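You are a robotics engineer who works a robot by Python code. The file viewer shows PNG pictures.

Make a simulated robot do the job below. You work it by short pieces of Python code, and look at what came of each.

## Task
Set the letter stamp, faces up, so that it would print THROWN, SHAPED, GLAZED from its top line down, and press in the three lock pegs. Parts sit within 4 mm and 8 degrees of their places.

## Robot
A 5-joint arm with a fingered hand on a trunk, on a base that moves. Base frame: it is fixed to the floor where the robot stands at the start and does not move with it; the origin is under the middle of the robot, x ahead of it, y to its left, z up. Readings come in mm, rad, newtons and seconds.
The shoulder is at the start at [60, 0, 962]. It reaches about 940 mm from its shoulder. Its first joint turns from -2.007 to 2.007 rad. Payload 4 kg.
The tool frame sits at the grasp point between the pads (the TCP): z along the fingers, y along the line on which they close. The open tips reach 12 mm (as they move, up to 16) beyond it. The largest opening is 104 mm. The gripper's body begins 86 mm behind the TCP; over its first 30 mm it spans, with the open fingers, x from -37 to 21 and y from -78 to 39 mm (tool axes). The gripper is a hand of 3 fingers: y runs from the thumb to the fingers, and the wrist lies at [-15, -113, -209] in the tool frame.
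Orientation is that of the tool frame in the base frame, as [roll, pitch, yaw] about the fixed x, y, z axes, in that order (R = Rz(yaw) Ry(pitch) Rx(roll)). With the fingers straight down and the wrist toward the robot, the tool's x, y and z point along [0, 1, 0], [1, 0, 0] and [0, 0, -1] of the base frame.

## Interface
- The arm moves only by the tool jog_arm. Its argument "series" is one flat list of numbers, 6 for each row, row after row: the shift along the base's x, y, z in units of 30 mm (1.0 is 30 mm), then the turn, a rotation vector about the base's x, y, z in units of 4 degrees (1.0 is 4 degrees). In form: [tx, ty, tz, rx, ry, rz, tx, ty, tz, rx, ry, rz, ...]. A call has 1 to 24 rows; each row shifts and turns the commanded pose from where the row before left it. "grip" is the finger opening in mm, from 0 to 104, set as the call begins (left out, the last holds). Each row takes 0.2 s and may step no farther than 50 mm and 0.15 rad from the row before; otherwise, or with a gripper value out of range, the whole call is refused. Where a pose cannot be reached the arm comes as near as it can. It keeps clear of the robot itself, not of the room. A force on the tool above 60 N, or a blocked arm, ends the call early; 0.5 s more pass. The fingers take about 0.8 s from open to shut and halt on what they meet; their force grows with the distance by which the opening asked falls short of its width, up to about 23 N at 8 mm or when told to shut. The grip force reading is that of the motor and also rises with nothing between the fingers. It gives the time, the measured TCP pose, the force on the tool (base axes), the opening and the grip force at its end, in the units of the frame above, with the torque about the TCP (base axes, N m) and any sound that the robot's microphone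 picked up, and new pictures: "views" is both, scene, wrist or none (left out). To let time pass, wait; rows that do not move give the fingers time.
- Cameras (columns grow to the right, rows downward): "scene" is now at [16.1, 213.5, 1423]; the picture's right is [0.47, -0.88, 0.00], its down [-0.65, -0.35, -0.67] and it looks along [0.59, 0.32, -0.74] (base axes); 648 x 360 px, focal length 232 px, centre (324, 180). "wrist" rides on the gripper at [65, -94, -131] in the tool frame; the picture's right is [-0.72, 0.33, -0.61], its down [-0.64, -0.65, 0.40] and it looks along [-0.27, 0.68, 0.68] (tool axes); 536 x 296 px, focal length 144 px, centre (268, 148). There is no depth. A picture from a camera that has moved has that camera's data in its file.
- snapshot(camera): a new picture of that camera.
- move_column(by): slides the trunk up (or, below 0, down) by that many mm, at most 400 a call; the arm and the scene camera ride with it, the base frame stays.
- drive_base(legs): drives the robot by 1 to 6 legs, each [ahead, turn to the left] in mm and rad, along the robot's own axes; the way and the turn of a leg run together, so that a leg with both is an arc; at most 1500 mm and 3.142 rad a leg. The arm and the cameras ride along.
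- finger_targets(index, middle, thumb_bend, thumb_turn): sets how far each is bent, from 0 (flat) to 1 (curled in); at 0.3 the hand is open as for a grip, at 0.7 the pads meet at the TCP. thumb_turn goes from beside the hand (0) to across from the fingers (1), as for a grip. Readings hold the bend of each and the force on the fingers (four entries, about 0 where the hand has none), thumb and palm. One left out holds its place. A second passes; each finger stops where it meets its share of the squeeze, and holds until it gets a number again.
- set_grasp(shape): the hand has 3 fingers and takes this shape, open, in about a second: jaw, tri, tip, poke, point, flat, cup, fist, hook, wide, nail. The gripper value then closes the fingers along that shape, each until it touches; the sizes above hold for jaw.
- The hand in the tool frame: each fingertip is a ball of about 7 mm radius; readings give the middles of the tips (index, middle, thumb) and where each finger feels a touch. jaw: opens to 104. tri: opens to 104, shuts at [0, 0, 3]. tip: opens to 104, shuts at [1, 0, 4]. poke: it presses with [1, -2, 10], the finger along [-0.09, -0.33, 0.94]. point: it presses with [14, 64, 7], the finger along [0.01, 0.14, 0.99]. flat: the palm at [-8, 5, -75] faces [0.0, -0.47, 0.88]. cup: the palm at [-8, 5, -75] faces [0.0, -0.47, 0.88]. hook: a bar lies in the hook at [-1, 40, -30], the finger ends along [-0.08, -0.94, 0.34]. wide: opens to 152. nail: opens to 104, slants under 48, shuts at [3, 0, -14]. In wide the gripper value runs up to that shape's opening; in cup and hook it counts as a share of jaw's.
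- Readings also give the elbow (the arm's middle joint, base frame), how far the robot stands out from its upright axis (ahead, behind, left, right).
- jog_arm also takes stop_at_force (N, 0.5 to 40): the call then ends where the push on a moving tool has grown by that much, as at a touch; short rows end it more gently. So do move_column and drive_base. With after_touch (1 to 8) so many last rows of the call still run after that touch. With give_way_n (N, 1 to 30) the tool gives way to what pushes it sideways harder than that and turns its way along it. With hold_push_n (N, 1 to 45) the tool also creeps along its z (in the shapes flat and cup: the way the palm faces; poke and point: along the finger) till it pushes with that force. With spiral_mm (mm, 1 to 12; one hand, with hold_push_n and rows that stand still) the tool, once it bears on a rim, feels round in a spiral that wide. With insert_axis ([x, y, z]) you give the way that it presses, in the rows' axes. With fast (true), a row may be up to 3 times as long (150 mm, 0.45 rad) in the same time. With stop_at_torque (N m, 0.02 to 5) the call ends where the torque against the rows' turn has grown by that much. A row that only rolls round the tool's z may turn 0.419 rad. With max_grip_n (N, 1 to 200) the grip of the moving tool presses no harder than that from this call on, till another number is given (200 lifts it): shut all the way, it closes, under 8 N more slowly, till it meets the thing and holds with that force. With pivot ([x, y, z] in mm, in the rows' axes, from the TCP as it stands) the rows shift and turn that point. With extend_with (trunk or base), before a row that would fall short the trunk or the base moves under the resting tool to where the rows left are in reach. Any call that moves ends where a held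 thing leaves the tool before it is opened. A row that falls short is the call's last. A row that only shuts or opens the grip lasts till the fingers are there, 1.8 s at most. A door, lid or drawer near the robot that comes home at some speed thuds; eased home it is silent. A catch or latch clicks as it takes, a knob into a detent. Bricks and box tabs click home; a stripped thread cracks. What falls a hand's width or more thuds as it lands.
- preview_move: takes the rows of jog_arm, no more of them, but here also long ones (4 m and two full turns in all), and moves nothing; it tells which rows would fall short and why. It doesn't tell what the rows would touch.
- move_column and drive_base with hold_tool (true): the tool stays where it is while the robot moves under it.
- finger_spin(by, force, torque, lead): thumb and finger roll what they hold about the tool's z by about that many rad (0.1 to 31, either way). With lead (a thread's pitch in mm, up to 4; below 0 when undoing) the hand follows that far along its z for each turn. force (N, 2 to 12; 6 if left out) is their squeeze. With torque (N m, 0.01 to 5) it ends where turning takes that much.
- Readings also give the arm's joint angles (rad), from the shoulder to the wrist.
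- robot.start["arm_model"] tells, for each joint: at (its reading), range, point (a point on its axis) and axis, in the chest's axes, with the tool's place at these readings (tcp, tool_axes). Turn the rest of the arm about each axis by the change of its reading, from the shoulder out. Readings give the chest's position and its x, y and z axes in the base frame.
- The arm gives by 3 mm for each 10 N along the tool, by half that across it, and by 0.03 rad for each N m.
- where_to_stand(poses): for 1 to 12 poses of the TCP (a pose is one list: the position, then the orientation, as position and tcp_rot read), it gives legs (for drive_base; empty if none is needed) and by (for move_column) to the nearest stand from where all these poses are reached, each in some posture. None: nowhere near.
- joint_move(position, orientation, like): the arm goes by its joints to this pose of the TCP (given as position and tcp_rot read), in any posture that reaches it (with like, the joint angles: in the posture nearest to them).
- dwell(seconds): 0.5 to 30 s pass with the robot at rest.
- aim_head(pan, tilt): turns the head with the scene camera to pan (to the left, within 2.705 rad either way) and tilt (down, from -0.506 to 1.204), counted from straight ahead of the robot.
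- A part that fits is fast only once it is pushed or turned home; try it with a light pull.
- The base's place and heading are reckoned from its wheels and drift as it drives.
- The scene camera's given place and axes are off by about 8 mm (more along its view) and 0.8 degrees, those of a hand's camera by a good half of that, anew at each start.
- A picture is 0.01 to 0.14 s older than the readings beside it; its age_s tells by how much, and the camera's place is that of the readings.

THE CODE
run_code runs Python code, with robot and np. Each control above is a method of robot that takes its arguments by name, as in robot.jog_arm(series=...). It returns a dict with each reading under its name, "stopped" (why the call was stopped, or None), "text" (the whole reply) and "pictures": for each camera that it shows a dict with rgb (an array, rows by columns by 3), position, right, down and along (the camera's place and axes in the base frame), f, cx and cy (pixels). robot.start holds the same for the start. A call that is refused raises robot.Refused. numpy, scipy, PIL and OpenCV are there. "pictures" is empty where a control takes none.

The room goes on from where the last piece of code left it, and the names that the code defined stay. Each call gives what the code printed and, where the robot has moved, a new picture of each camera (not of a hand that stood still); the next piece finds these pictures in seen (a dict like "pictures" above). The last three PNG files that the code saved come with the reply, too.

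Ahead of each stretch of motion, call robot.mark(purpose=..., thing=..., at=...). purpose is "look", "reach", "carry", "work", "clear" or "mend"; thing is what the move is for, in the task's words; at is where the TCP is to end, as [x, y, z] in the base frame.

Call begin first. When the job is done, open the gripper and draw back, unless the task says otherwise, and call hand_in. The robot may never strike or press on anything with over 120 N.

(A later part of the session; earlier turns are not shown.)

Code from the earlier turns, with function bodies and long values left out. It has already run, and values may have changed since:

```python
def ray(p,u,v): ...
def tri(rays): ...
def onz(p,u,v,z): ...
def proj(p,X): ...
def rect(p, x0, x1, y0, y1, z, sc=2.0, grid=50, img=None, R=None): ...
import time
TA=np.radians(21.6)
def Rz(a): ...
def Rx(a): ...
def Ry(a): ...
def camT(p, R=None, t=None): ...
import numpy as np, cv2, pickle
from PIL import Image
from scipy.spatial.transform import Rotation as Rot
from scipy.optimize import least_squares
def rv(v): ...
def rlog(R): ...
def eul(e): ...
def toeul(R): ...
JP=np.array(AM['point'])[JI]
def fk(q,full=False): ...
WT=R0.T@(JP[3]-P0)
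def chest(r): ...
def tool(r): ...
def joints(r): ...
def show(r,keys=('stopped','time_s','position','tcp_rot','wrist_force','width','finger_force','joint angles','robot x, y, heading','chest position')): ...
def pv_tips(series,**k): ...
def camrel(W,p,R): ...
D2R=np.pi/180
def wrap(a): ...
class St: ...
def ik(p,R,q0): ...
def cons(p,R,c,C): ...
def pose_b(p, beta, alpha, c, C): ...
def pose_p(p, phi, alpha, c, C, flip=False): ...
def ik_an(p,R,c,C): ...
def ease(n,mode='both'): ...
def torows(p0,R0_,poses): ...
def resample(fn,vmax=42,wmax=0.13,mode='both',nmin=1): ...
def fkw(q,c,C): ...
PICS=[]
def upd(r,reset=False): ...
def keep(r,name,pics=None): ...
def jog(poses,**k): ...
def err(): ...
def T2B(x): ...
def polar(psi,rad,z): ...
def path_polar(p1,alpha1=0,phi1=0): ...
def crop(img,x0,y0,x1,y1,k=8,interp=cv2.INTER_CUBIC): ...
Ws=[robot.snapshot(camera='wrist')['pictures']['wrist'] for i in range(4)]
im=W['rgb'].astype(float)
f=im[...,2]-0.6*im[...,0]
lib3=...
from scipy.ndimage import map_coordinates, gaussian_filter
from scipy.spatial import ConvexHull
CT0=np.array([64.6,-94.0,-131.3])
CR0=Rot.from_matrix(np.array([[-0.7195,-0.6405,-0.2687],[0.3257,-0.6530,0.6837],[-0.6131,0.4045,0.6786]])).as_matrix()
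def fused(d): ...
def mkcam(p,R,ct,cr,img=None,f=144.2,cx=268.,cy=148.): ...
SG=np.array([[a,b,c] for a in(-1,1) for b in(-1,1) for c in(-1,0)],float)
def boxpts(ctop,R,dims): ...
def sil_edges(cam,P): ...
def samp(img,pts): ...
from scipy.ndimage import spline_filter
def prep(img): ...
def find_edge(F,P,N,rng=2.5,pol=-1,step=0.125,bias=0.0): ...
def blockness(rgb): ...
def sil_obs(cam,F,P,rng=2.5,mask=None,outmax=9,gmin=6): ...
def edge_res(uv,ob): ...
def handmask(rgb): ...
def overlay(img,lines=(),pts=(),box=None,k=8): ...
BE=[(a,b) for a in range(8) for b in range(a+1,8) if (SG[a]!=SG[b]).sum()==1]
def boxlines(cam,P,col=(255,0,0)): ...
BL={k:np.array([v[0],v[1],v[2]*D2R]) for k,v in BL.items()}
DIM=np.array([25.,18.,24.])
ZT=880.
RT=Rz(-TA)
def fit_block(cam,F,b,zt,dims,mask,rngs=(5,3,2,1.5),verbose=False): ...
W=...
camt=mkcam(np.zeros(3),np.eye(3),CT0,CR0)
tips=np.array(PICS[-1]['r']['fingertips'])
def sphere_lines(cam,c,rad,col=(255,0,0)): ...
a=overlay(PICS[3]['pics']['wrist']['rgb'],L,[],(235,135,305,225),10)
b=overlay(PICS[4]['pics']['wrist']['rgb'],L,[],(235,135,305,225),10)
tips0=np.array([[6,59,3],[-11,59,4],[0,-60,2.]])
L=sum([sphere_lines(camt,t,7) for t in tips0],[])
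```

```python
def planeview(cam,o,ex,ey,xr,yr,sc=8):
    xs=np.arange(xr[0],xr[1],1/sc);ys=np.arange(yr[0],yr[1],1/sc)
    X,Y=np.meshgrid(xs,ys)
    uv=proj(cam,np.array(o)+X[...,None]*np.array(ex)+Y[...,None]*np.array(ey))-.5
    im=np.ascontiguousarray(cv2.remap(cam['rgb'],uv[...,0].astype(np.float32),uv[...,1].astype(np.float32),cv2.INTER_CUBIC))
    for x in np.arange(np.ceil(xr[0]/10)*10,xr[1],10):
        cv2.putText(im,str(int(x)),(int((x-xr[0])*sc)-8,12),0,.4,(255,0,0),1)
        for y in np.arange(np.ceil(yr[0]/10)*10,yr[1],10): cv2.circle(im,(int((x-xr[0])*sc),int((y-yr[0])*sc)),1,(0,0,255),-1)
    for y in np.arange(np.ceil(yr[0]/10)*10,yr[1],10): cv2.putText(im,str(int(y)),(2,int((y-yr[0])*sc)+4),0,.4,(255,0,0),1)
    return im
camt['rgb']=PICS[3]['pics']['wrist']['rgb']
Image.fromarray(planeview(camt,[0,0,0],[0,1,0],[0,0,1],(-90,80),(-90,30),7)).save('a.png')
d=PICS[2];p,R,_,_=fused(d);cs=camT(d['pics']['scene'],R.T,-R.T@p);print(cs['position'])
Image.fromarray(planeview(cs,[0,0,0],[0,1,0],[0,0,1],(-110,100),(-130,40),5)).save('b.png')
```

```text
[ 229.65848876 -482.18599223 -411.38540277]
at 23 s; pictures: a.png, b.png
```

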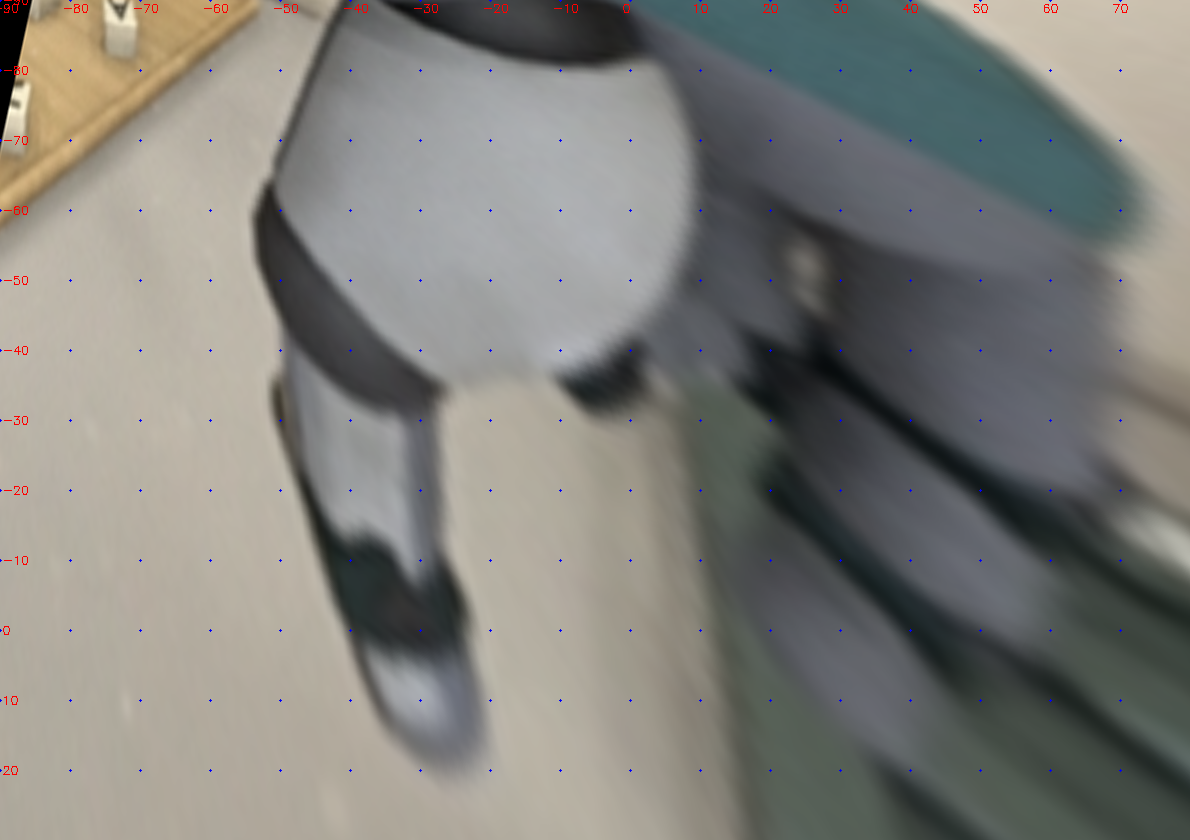

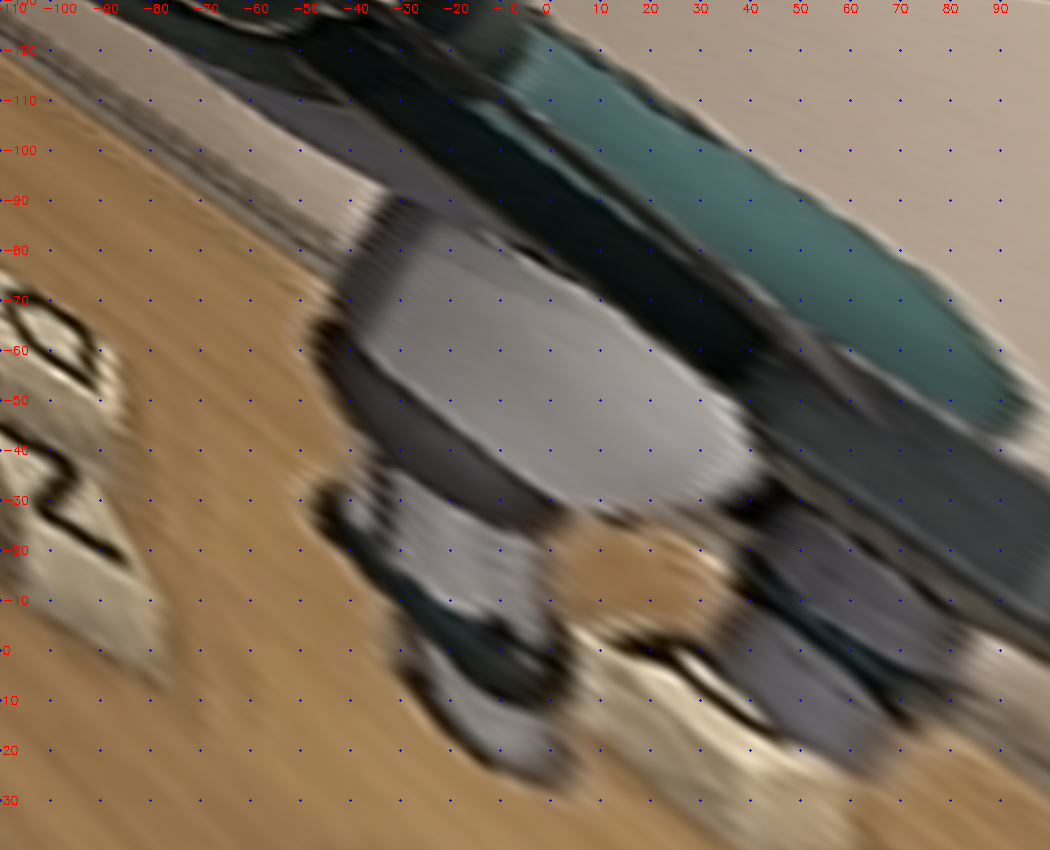

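```python
lib4=r'''
from scipy.sparse import lil_matrix
def corr(o):  # odometry (table axes) -> world; turn about a point mid table
    R=Rz(o[2]);c0=np.array([600.,200.,0]);return R,c0-R@c0+np.r_[o[:2],0]
def viewcam(d,cal,so=None,dv=None):
    if 'fp' not in d: d['fp']=fused(d)[:2]
    p,R=d['fp'];p=RT@p;R=RT@R
    if dv is not None: p=p+dv[:3];R=rv(dv[3:])@R
    if so is not None:
        Rs,ts=corr(so);p=Rs@p+ts;R=Rs@R
    return mkcam(p,R,CT0+cal[:3],rv(cal[3:6])@CR0,d['pics']['wrist']['rgb'],f=144.2*(1+cal[6]))
def getF(d):
    if 'F' not in d:
        rgb=d['pics']['wrist']['rgb'];d['F']=prep(blockness(rgb));d['m']=handmask(rgb)
    return d['F'],d['m']
'''
open('lib4.py','w').write(lib4);exec(lib4)
CAL=np.zeros(7);SO={0:np.zeros(3),1:np.zeros(3),2:np.array([4.,-3,0])}
TIPOBS=[(np.array([0.7,30.2,4.1]),np.array([271.5,160.3])),(np.array([-0.4,-31.4,2.7]),np.array([253.2,200.6])),(np.array([6,59,3.]),np.array([275.2,142.8])),(np.array([-11,59,4.]),np.array([282.5,150.7])),(np.array([0,-60,2.]),np.array([241.8,228.6]))]
for d in PICS: d['dv']=np.zeros(6);d['use']=[k for k,v in d['fit'].items() if not(d['name']=='stand2' and k in('N','F','S','P'))]
def bundle(views,iters=2,rng=1.5):
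    global CAL,DIM,ZT,BIAS
    names=sorted({k for d in views for k in d['use']});stands=sorted({d['stand'] for d in views})
    for it in range(iters):
        obs=[]
        for i,d in enumerate(views):
            cam=viewcam(d,CAL,SO[d['stand']],d['dv']);F,m=getF(d)
            for k in d['use']:
                ob=sil_obs(cam,F,boxpts(np.r_[BL[k][:2],ZT],Rz(BL[k][2]),DIM),rng if it else 3,m)
                if len(ob)>10: obs.append((i,names.index(k),ob))
        x0=np.r_[CAL,DIM,ZT,BIAS,np.ravel([SO[s_] for s_ in stands]),np.ravel([d['dv'] for d in views]),np.ravel([BL[k] for k in names])]
        def unpack(x):
            a=12;so=x[a:a+3*len(stands)].reshape(-1,3);a+=so.size;dv=x[a:a+6*len(views)].reshape(-1,6);a+=dv.size
            return x[:7],x[7:10],x[10],x[11],so,dv,x[a:].reshape(-1,3)
        def f(x):
            cal,dim,zt,bias,so,dv,bl=unpack(x)
            cams=[viewcam(d,cal,so[stands.index(d['stand'])],dv[i]) for i,d in enumerate(views)]
            Ps=[boxpts(np.r_[b[:2],zt],Rz(b[2]),dim) for b in bl]
            e=np.concatenate([edge_res(proj(cams[i],Ps[j]),ob)-bias for i,j,ob in obs])
            e=np.sign(e)*np.sqrt(2*0.09*(np.sqrt(1+e*e/0.09)-1))/0.5
            ct=mkcam(np.zeros(3),np.eye(3),CT0+cal[:3],rv(cal[3:6])@CR0,f=144.2*(1+cal[6]))
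            pr=[cal/[3,3,3,.006,.006,.006,.002],[bias/.15],(dv/[.5,.5,.5,.001,.001,.001]).ravel()]+[(proj(ct,a)-b)/.8 for a,b in TIPOBS]
            pr+=[so[i]/([.01,.01,1e-5] if s_==0 else [1,1,.003] if s_==1 else [15,15,.03]) for i,s_ in enumerate(stands)]
            return np.concatenate([e]+pr)
        o=least_squares(f,x0,x_scale='jac',max_nfev=15)
        CAL,DIM,ZT,BIAS,so,dv,bl=unpack(o.x)
        for i,s_ in enumerate(stands): SO[s_]=so[i]
        for i,d in enumerate(views): d['dv']=dv[i]
        for i,k in enumerate(names): BL[k]=bl[i]
        sd=np.sqrt(np.diag(np.linalg.inv(o.jac.T@o.jac)))
        print('rms',np.sqrt(np.mean(o.fun**2))*.5,'cal',CAL.round(4),'dim',DIM.round(2),'zt',round(ZT,2),'bias',round(BIAS,2));print(' sd',sd[:12].round(4))
    print({k:v.round(4) for k,v in SO.items()})
BIAS=0.
for k in BL:
    fs=[d['fit'][k][0] for d in PICS[:4] if k in d['fit']]
    if fs: BL[k]=np.mean(fs,0)
t0=time.time();bundle(PICS,3);print(time.time()-t0)
print({k:(v[:2].round(1).tolist(),round(v[2]/D2R,1)) for k,v in BL.items()});print([d['dv'].round(4) for d in PICS])
```

```text
rms 0.3051470686237005 cal [ 1.8636 -0.7146 -0.711  -0.0029 -0.0028  0.0029  0.0019] dim [25.54 18.3  20.81] zt 877.94 bias 0.17
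 sd [6.6590e-01 8.2620e-01 1.2147e+00 2.1000e-03 1.2000e-03 2.1000e-03
 1.7000e-03 1.7870e-01 1.7500e-01 2.5740e-01 1.6178e+00 7.2200e-02]
rms 0.20582912823669228 cal [ 1.5289e+00  1.2600e-02 -1.1851e+00  1.7000e-03 -6.0000e-04  2.6000e-03
  1.0000e-03] dim [25.72 18.77 21.12] zt 878.24 bias 0.12
 sd [6.5970e-01 8.2200e-01 1.2161e+00 2.1000e-03 1.2000e-03 2.1000e-03
 1.7000e-03 1.7180e-01 1.6450e-01 2.5270e-01 1.6151e+00 6.9300e-02]
rms 0.19458187093548407 cal [ 1.4804e+00  2.4470e-01 -1.3929e+00  3.3000e-03 -1.0000e-04  2.7000e-03
  7.0000e-04] dim [25.72 18.82 21.16] zt 878.41 bias 0.12
 sd [6.5840e-01 8.1650e-01 1.2161e+00 2.0000e-03 1.2000e-03 2.1000e-03
 1.7000e-03 1.7280e-01 1.6130e-01 2.5100e-01 1.6140e+00 6.8700e-02]
{0: array([-0., -0., -0.]), 1: array([0.0372, 0.0386, 0.0004]), 2: array([ 4.5752, -2.9931, -0.0069])}
14.133848428726196
{'P': ([732.0, 28.6], np.float64(7.9)), 'A1': ([728.7, -145.8], np.float64(118.2)), 'A2': ([681.7, 138.3], np.float64(139.7)), 'T': ([663.4, 81.2], np.float64(174.0)), 'D1': ([678.4, -37.5], np.float64(157.5)), 'Z': ([630.1, -16.6], np.float64(-43.1)), 'C': ([606.0, 49.5], np.float64(-0.7)), 'D2': ([585.1, -33.6], np.float64(-3.2)), 'H1': ([518.7, 10.9], np.float64(-81.4)), 'H2': ([565.4, -125.9], np.float64(-83.9)), 'N': ([510.2, -149.2], np.float64(46.8)), 'S': ([469.0, -50.2], np.float64(-19.8)), 'F': ([451.6, -156.8], np.float64(-0.5)), 'O': ([395.0, -168.0], np.float64(-40.0)), 'E1': ([393.0, 0.0], np.float64(47.0)), 'E2': ([368.0, 60.0], np.float64(145.0)), 'R': ([400.0, 137.0], np.float64(45.0)), 'L': ([523.4, 63.7], np.float64(42.3)), 'G': ([519.3, 135.1], np.float64(-24.8)), 'W': ([577.1, 145.4], np.float64(48.2))}
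[array([-1.410e-02, -6.300e-03, -4.359e-01,  1.000e-04, -0.000e+00,
       -0.000e+00]), array([ 0.1884, -0.0715,  0.2048,  0.0004, -0.0003, -0.0009]), array([-1.756e-01,  1.216e-01,  2.922e-01, -3.000e-04, -1.000e-04,
        8.000e-04]), array([-0.0034, -0.0405,  0.1375, -0.0002, -0.    , -0.    ]), array([ 5.100e-03, -3.300e-03, -1.985e-01, -1.000e-04,  2.000e-04,
       -0.000e+00])]
at 23 s; pictures: none, as the robot has not moved
```

```python
lib5=r'''
PIN=np.array([0.3,-0.5,4.0])   # middle between the two tips, tool frame
def w2o(p,R=None,so=None):
    Rs,ts=corr(SO[St.stand] if so is None else so);q=RT.T@(Rs.T@(np.asarray(p,float)-ts))
    return q if R is None else (q,RT.T@Rs.T@R)
def o2w(p,R=None,so=None):
    Rs,ts=corr(SO[St.stand] if so is None else so);q=Rs@(RT@np.asarray(p,float))+ts
    return q if R is None else (q,Rs@RT@R)
def b2o(b): return b+TA-SO[St.stand][2]
def pinch_pose(pc,beta,alpha=0):
    # pc: pinch middle (odometry frame)
    p=pc+[0,0,4.]
    for i in range(3):
        R,ph=pose_b(p,beta,alpha,St.c,St.C);p=pc-R@PIN
    return p,R,ph
def project(p,R):
    q,_=ik(St.C.T@(p-St.c),St.C.T@R,joints(St.r));return fkw(q,St.c,St.C)
def sync(d):
    p,R=fused(d)[:2];d['fp']=(p,R)
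    # keep the measured position, take the nearest orientation that the joints allow
    w=p+R@WT-(St.c+St.C@JP[0]);ax=np.array([0,0,1.])
    g=lambda v:cons(p,rv(v)@R,St.c,St.C)
    J=np.array([(g(np.eye(3)[i]*1e-4)-g(np.zeros(3)))/1e-4 for i in range(3)])
    St.p,St.R=p.copy(),rv(-g(np.zeros(3))*J/(J@J))@R
def shot(r,name):
    pics=dict(r.get('pictures') or {})
    if 'wrist' not in pics: pics['wrist']=robot.snapshot(camera='wrist')['pictures']['wrist']
    d=keep(r,name,pics);d['dv']=np.zeros(6);d['use']=[];sync(d);return d
def fixR(p,R,axis):
    o=least_squares(lambda x:[cons(p,rv(axis*x[0])@R,St.c,St.C)],[0.]);return rv(axis*o.x[0])@R
def path_line(p1,R1,p0=None,R0_=None):
    p0=St.p.copy() if p0 is None else p0;R0_=St.R.copy() if R0_ is None else R0_
    w=rlog(R1@R0_.T)
    def fn(t):
        p=p0+(p1-p0)*t;R=rv(w*t)@R0_
        return p,fixR(p,R,np.array([0,0,1.]))
    return fn
def path_joint(p1,R1,p0=None,R0_=None):
    p0=St.p if p0 is None else p0;R0_=St.R if R0_ is None else R0_
    q0=ik_an(p0,R0_,St.c,St.C);q1=ik_an(p1,R1,St.c,St.C)
    return lambda t:fkw(q0+(q1-q0)*t,St.c,St.C)
def check(poses):
    rows=torows(St.p,St.R,poses)[:24];t=robot.preview_move(series=rows.ravel().tolist())['text']
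    ok='every row is in reach' in t
    if not ok: print(t)
    return ok
def visible(cam,m,k):
    b=BL[k];X=np.r_[b[:2],ZT-10];uv=proj(cam,X)
    return (X-cam['position'])@cam['along']>30 and 8<uv[0]<528 and 8<uv[1]<288 and not m[int(uv[1]),int(uv[0])]
GONE=set()
def locate(d,k,rngs=(6,3,2,1.5),maxd=300):
    # refit this stand's odometry offset on the blocks in sight, then block k alone
    F,m=getF(d);so=SO[d['stand']].copy();dv=np.zeros(6)
    cam=viewcam(d,CAL,so)
    ks=[j for j in BL if j not in GONE and visible(cam,m,j) and np.linalg.norm(np.r_[BL[j][:2],ZT]-cam['position'])<maxd and (j in GOOD or j==k)]
    for rng in rngs:
        cam=viewcam(d,CAL,so,dv);obs=[(boxpts(np.r_[BL[j][:2],ZT],Rz(BL[j][2]),DIM),j) for j in ks];obs=[(P,sil_obs(cam,F,P,rng,m),j) for P,j in obs];obs=[o for o in obs if len(o[1])>8]
        so0=so.copy()
        def f(x):
            c=viewcam(d,CAL,x[:3],np.r_[0,0,x[3:6],0])
            return np.r_[np.concatenate([edge_res(proj(c,P),ob)-BIAS for P,ob,j in obs]),(x[:3]-so0)*[.02,.02,20],x[3:6]/[.6,.001,.001]*.5]
        o=least_squares(f,np.r_[so,dv[2:5]],loss='soft_l1',f_scale=.3,x_scale=[1,1,.005,1,.002,.002]);so=o.x[:3];dv=np.r_[0,0,o.x[3:6],0]
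    SO[d['stand']]=so;d['dv']=dv;d['use']=[o_[2] for o_ in obs]
    cam=viewcam(d,CAL,so,dv);b,ob,e=fit_block(cam,F,BL[k],ZT,DIM+[.2,.2,.1],m,rngs=(3,2,1.5))
    L=sum([boxlines(cam,P,(0,160,0)) for P,_,j in obs if j!=k],[])
    if b is not None: L+=boxlines(cam,boxpts(np.r_[b[:2],ZT],Rz(b[2]),DIM))
    uv=proj(cam,np.r_[BL[k][:2],ZT])
    Image.fromarray(overlay(d['pics']['wrist']['rgb'],L,[],(uv[0]-70,uv[1]-65,uv[0]+70,uv[1]+45),6)).save('loc.png')
    print('stand offset',so.round(4),'dz',dv[2].round(2),'rms',np.sqrt(np.mean(o.fun**2)).round(2),d['use'])
    if b is not None: print(k,'fit',b[:2].round(1),round(b[2]/D2R,1),'n',len(ob),'rms',round(e,2),'map',BL[k][:2].round(1),round(BL[k][2]/D2R,1))
    return b
'''
open('lib5.py','w').write(lib5);exec(lib5)
GOOD=set(BL)-{'O','E1','E2','R'}
sync(PICS[-1])
b=BL['G']
p,R,ph=pinch_pose(w2o(np.r_[b[:2],ZT+23]),b2o(b[2]));print(p,ph/D2R)
robot.mark(purpose='reach',thing='letter G',at=(p-[0,0,28]).round().tolist())
poses=resample(path_line(p,R),vmax=25)
if check(poses):
    r=jog(poses,views='wrist');err();d=shot(r,'G_hover');bG=locate(d,'G')
```

```text
[428.79348916 317.22924777 905.41517798] -0.5249778761367826
read-cmd [-1.5 -2.  -0.3] [-0.0019 -0.0005  0.0018] fk-cmd [-3.3 -2.1 -0.9] [-0.0012  0.0006 -0.002 ]
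stand offset [ 4.6456 -3.2024 -0.008 ] dz -1.34 rms 0.36 ['A2', 'G', 'W']
G fit [519.2 135.1] -24.4 n 56 rms 0.37 map [519.3 135.1] -24.8
at 24 s; pictures: scene, wrist, loc.png
```

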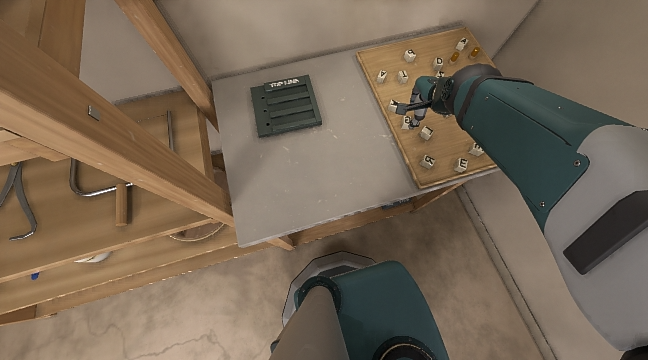

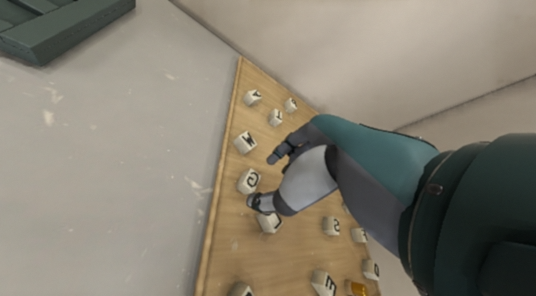

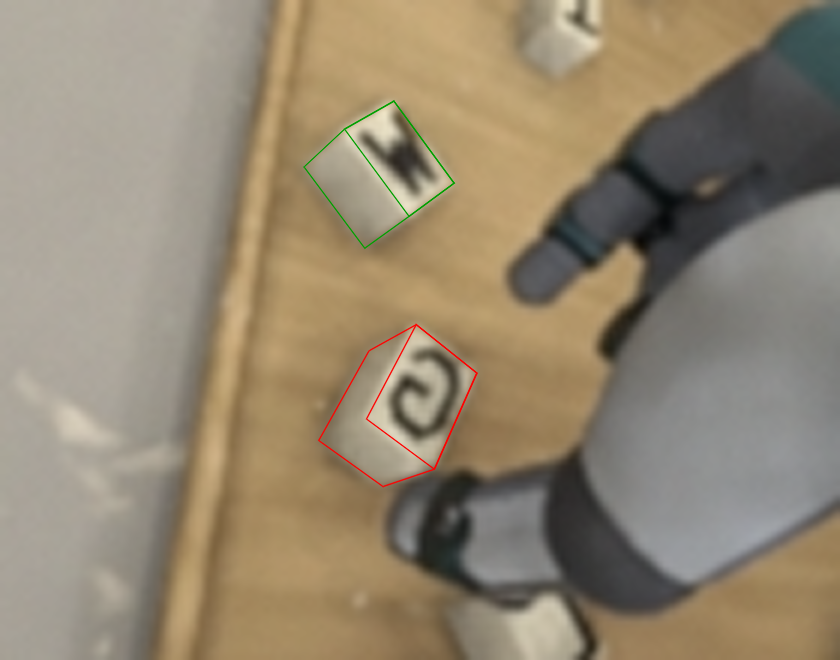

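```python
def cmd_tips(n=10):
    return np.mean([pv_tips([d/30,d/30,d/30,0,0,0])-d for d in (np.arange(n)-(n-1)/2)/n],0)
T=cmd_tips();tips=np.array(St.r['fingertips'])
print(T);print((T-St.p)@St.R);print(tips)
print('aim',PICS[-1]['cmd'][0],'fused',St.p)
print((T-PICS[-1]['cmd'][0])@PICS[-1]['cmd'][1])
W2=robot.snapshot(camera='wrist')['pictures']['wrist'];W1=PICS[-1]['pics']['wrist']
print(W1['position'],W2['position'],W1['age_s'])
g=lambda w:cv2.cvtColor(w['rgb'],cv2.COLOR_RGB2GRAY).astype(np.float32)[120:200,200:265]
print(cv2.phaseCorrelate(g(W1),g(W2)))
bundle(PICS,2)
```

```text
[[459.1 314.9 901.2]
 [424.8 308.1 952.2]
 [398.2 317.9 902.1]]
[[  1.01495513  32.54320427   4.1085474 ]
 [ -8.00430739  -1.39303542 -46.79051486]
 [  1.03754227 -28.43077196   3.21764205]]
[[  0.7  30.2   4.1]
 [ -9.3  -4.5 -46.7]
 [ -0.4 -31.4   2.7]]
aim [428.79348916 317.22924777 905.41517798] fused [426.54879234 315.51514416 905.32442931]
[[ -0.81698081  30.38384238   4.2228408 ]
 [ -9.74057893  -3.54571371 -46.6975345 ]
 [ -0.7844215  -30.58999082   3.32250468]]
[ 336.2  386.7 1037. ] [ 336.2  386.7 1037. ] 0.031
((0.0015944673959964462, -0.019961065383483856), 0.9982666505707635)
rms 0.2844983959716292 cal [ 1.8580e+00 -6.5940e-01 -1.2577e+00 -6.0000e-04 -2.1000e-03  2.2000e-03
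  1.6000e-03] dim [25.81 18.73 20.9 ] zt 878.72 bias 0.06
 sd [6.5560e-01 8.1010e-01 1.1849e+00 1.9000e-03 1.2000e-03 2.1000e-03
 1.7000e-03 1.7730e-01 1.7050e-01 2.4640e-01 1.5278e+00 7.1400e-02]
rms 0.20252036679990387 cal [ 1.6065e+00 -4.2000e-03 -1.7398e+00  3.5000e-03 -1.0000e-04  2.2000e-03
  9.0000e-04] dim [25.71 18.81 21.18] zt 879.14 bias 0.11
 sd [6.4750e-01 8.0240e-01 1.1857e+00 1.9000e-03 1.2000e-03 2.1000e-03
 1.7000e-03 1.6890e-01 1.5820e-01 2.3870e-01 1.5221e+00 6.7500e-02]
{0: array([-0.,  0., -0.]), 1: array([ 0.0418, -0.0342,  0.0004]), 2: array([ 4.2612, -3.2838, -0.007 ])}
at 24 s; pictures: scene, wrist
```

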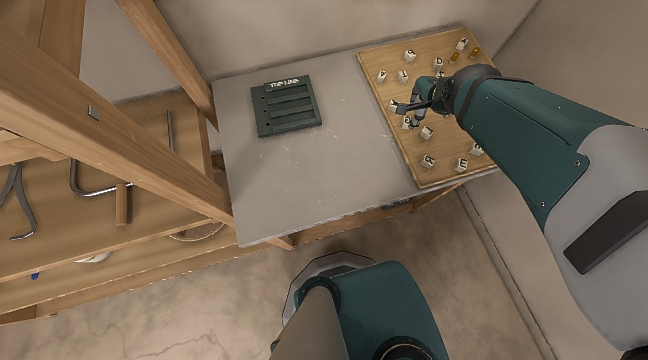

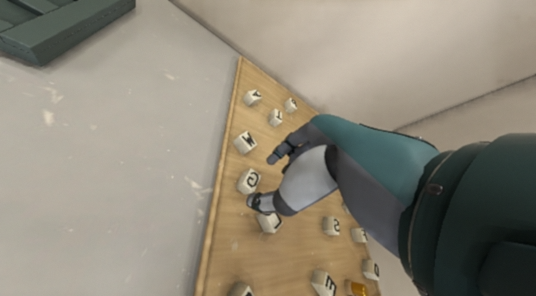

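```python
d=PICS[-1];bG=locate(d,'G')
p,R,ph=pinch_pose(w2o(np.r_[bG[:2],ZT-5.5]),b2o(bG[2]));print(p,ph/D2R)
poses=resample(path_line(p,R),vmax=14,mode='out')
r=jog(poses,stop_at_force=4,views='wrist');err();show(r);d=shot(r,'G_down')
cam=viewcam(d,CAL,SO[St.stand]);F,m=getF(d)
b,ob,e=fit_block(cam,F,BL['G'],ZT,DIM+[.2,.2,.1],m,rngs=(3,2,1.5));print(b,len(ob),e)
pb,Rb=w2o(np.r_[b[:2],ZT],Rz(b[2]));pf,Rf=d['fp'];print('block top in tool',Rf.T@(pb-pf))
Image.fromarray(overlay(d['pics']['wrist']['rgb'],boxlines(cam,boxpts(np.r_[b[:2],ZT],Rz(b[2]),DIM)),ob[:,2:4],(225,135,305,225),10)).save('loc.png')
```

```text
stand offset [ 4.4093 -3.5275 -0.0089] dz -0.94 rms 0.36 ['A2', 'T', 'G', 'W']
G fit [518.7 135.1] -24.4 n 56 rms 0.37 map [518.8 135.1] -24.8
[428.43214596 317.49289742 877.64840221] -0.846699144214077
read-cmd [ 0.2  0.9 -1.3] [0.0029 0.0035 0.0006] fk-cmd [-1.   1.2 -1.5] [0.0003 0.0015 0.0015]
{'stopped': None, 'time_s': 25.4, 'position': [428.6, 318.4, 876.3], 'tcp_rot': [-3.138, 0.012, 1.532], 'wrist_force': [-0.7, 0.5, -0.9], 'width': 43.2, 'finger_force': 0.1, 'joint angles': [-1.159, 0.312, 0.0, 1.918, 0.0, 0.267, -0.024], 'robot x, y, heading': [-148.9, 392.4, -1.214], 'chest position': [-149.0, 392.4, 961.9]}
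[ 5.19936604e+02  1.34252648e+02 -4.51228121e-01] 55 0.3264292487166064
block top in tool [-1.19194344  0.72545149 -2.52705521]
at 25 s; pictures: scene, wrist, loc.png
```

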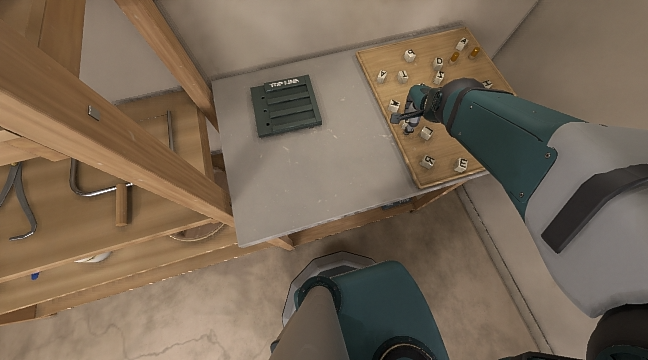

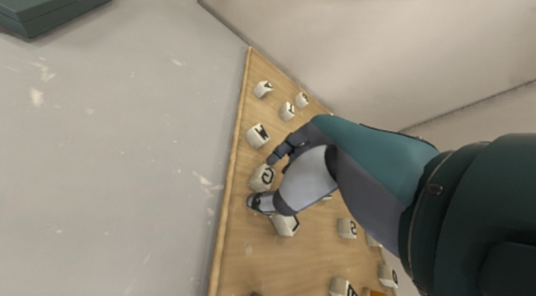

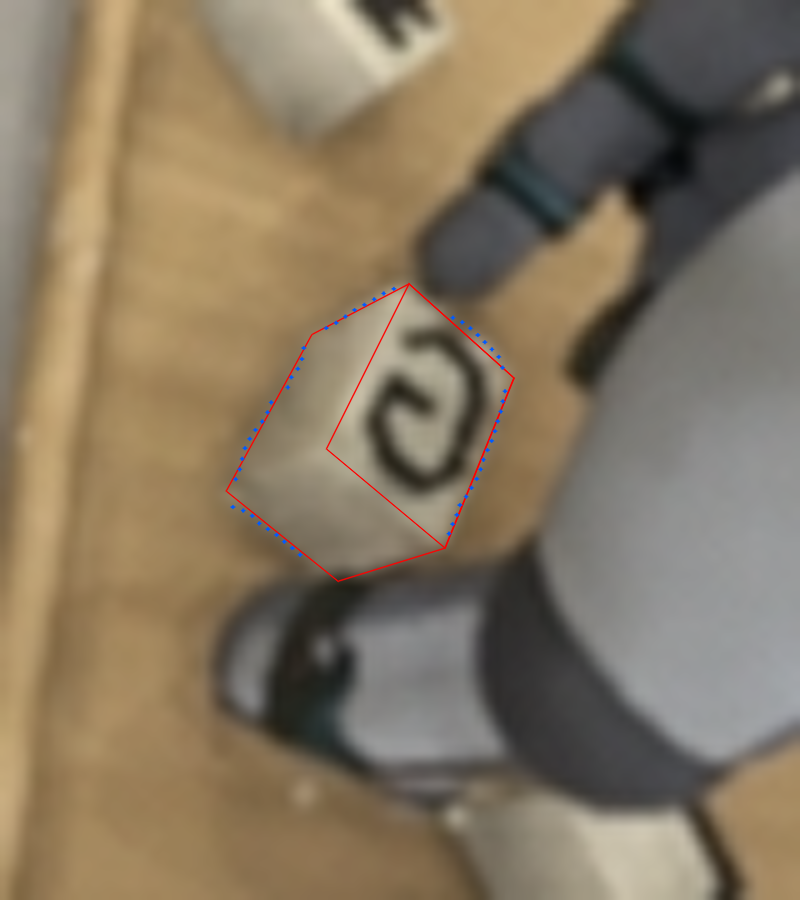

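```python
r=robot.jog_arm(series=[0]*6,grip=0,max_grip_n=8,views='wrist');upd(r);print(r['text']);d=shot(r,'G_grip')
cam=viewcam(d,CAL,SO[St.stand]);F,m=getF(d)
b,ob,e=fit_block(cam,F,b,ZT,DIM+[.2,.2,.1],m,rngs=(3,2,1.5));print(b,len(ob),e)
pb,Rb=w2o(np.r_[b[:2],ZT],Rz(b[2]));pf,Rf=d['fp'];print('block top in tool',Rf.T@(pb-pf))
ct=mkcam(np.zeros(3),np.eye(3),CT0+CAL[:3],rv(CAL[3:6])@CR0,f=144.2*(1+CAL[6]));tips=np.array(r['fingertips'])
Image.fromarray(overlay(d['pics']['wrist']['rgb'],boxlines(cam,boxpts(np.r_[b[:2],ZT],Rz(b[2]),DIM))+sphere_lines(ct,tips[0],7,(0,255,0))+sphere_lines(ct,tips[2],7,(0,255,0)),ob[:,2:4],(225,135,305,225),10)).save('loc.png')
```

```text
time_s: 27.1
position: [429.1, 318.0, 876.5]
tcp_rot: [-3.138, 0.014, 1.532]
wrist_force: [-0.8, -0.5, 0.1]
mean force: [0.18, -0.21, 0.18]
moment: [0.02, -0.02, 0.0]
width: 19.0
finger_force: 8.1
shape: tip
bend: [0.62, 0.97, 0.61, 1.0]
finger forces: [8.2, 0.0, 0.0, 0.0, 8.2, 0.0]
fingertips: [[1.1, 16.7, 3.5], [-8.7, -3.7, -52.6], [0.4, -19.9, 2.2]]
touch: [[0.5, 10.9, 4.1], -, [0.0, -15.0, 2.0]]
joint angles: [-1.157, 0.312, 0.0, 1.916, 0.0, 0.269, -0.024]
elbow: [13.4, 325.7, 1272.5]
joints allow a turn about the tool's z of: [0.0, 0.0]
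trunk travel left (down, up): [-475.0, 515.0]
robot x, y, heading: [-148.9, 392.4, -1.214]
stands out: [307.0, 286.0, 559.0, 326.0]
chest position: [-149.0, 392.4, 961.9]
chest axes: [[0.3473, -0.9377, 0.0], [0.9377, 0.3473, -0.0002], [0.0002, 0.0001, 1.0]]
head pan, tilt: [1.3, 1.201]
[ 5.19255835e+02  1.34265588e+02 -4.20170988e-01] 36 0.28002222239015756
block top in tool [-0.8090994  -0.35428247 -2.20796181]
at 27 s; pictures: scene, wrist, loc.png
```

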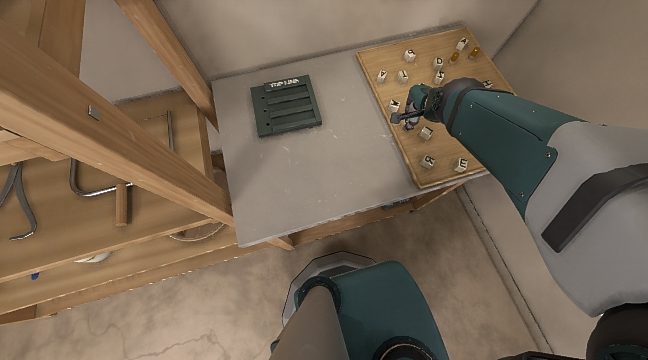

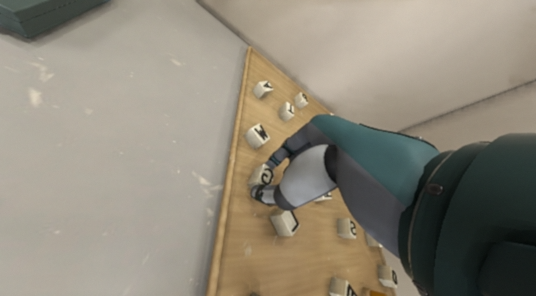

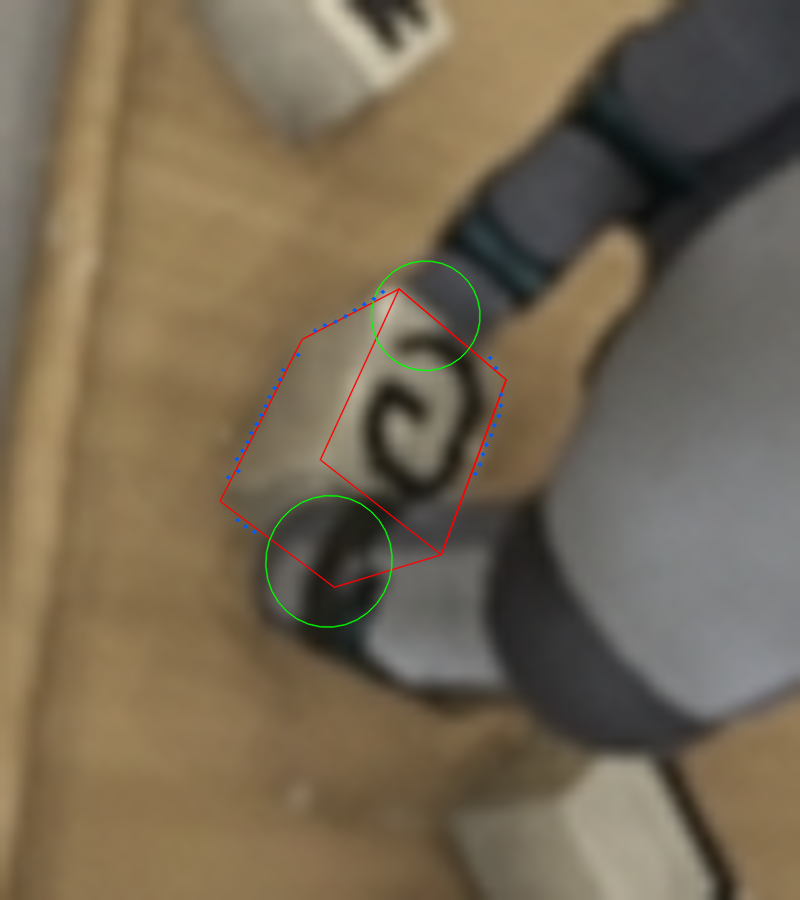

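```python
lib6=r'''
def path_over(p1,R1,ztravel,rad=18,p0=None,R0_=None):
    p0=St.p.copy() if p0 is None else p0;R0_=St.R.copy() if R0_ is None else R0_
    A=np.r_[p0[:2],max(ztravel,p0[2])];B=np.r_[p1[:2],max(ztravel,p1[2])]
    pts=[p0]
    def corner(a,b,c):
        la=np.linalg.norm(b-a);lc=np.linalg.norm(c-b)
        if la<1e-6 or lc<1e-6: return [b]
        u=b+(a-b)/la*min(rad,la);v=b+(c-b)/lc*min(2.5*rad,lc/2) if abs(b[2]-a[2])>la*.9 else b+(c-b)/lc*min(rad,lc)
        if abs(b[2]-a[2])<=la*.9: u=b+(a-b)/la*min(2.5*rad,la/2)
        return [(1-t)**2*u+2*t*(1-t)*b+t*t*v for t in np.linspace(0,1,12)]
    pts+=corner(p0,A,B)+corner(A,B,p1)+[p1];pts=np.array(pts)
    L=np.r_[0,np.cumsum(np.linalg.norm(np.diff(pts,axis=0),axis=1)+1e-9)];w=rlog(R1@R0_.T);H=max(np.linalg.norm((p1-p0)[:2]),1e-6)
    def fn(t):
        p=np.array([np.interp(t*L[-1],L,pts[:,i]) for i in range(3)]);s_=np.linalg.norm((p-p0)[:2])/H
        return p,fixR(p,rv(w*s_)@R0_,np.array([0,0,1.]))
    return fn
def place_pose(tb,Rb,pos,heading):
    # tb,Rb: the block's bottom middle and axes in the tool frame; pos, heading in the odometry frame
    def mk(g):
        R=Rz(heading)@Rx(g)@Rb.T;return pos-R@tb,R
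    o=least_squares(lambda x:[cons(*mk(x[0]),St.c,St.C)],[0.],bounds=(-.7,.7))
    return (*mk(o.x[0]),o.x[0])
'''
open('lib6.py','w').write(lib6);exec(lib6)
Rb_t=Rf.T@Rb;tb_t=Rf.T@(pb-pf)+Rb_t@[0,0,-DIM[2]];print(tb_t,Rb_t)
p,R,g=place_pose(tb_t,Rb_t,w2o([630,378,888]),b2o(-3*D2R));print(p,g/D2R)
robot.mark(purpose='carry',thing='letter G',at=(p-[0,0,22]).round().tolist())
poses=resample(path_over(p,R,922),vmax=40)
print(len(poses))
if check(poses):
    r=jog(poses,views='both');err();show(r);print(r['fingertips'],r['touch']);d=shot(r,'G_above')
    cam=viewcam(d,CAL,SO[St.stand])
    Image.fromarray(crop(d['pics']['wrist']['rgb'],150,70,330,240,7)).save('a.png')
    Image.fromarray(rect(cam,570,790,320,540,868,5,grid=20)).save('b.png')
```

```text
[-0.49647665 -0.29592102 18.97106762] [[ 0.00532393  0.9998769  -0.01475929]
 [ 0.99998181 -0.00536516 -0.00275531]
 [-0.00283416 -0.01474436 -0.99988728]]
[440.06061995 584.47838167 906.97430354] 3.2305157602452756
11
read-cmd [ 1.6  0.2 -0.7] [ 0.0047 -0.0033 -0.0052] fk-cmd [ 0.5  0.5 -0.7] [ 0.0036 -0.0002 -0.0043]
{'stopped': None, 'time_s': 29.7, 'position': [441.7, 584.7, 906.3], 'tcp_rot': [3.14, -0.045, 1.894], 'wrist_force': [0.0, 0.9, 0.4], 'width': 19.4, 'finger_force': 7.9, 'joint angles': [-1.6, 0.438, 0.0, 1.637, 0.0, 0.421, 0.075], 'robot x, y, heading': [-148.9, 392.4, -1.214], 'chest position': [-149.0, 392.4, 961.9]}
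[[1.1, 16.7, 3.5], [-9.2, -2.3, -58.6], [0.6, -20.0, 2.7]] [[0.4, 11.9, 3.7], None, [1.0, -14.8, 4.0]]
at 30 s; pictures: scene, wrist, a.png, b.png
```

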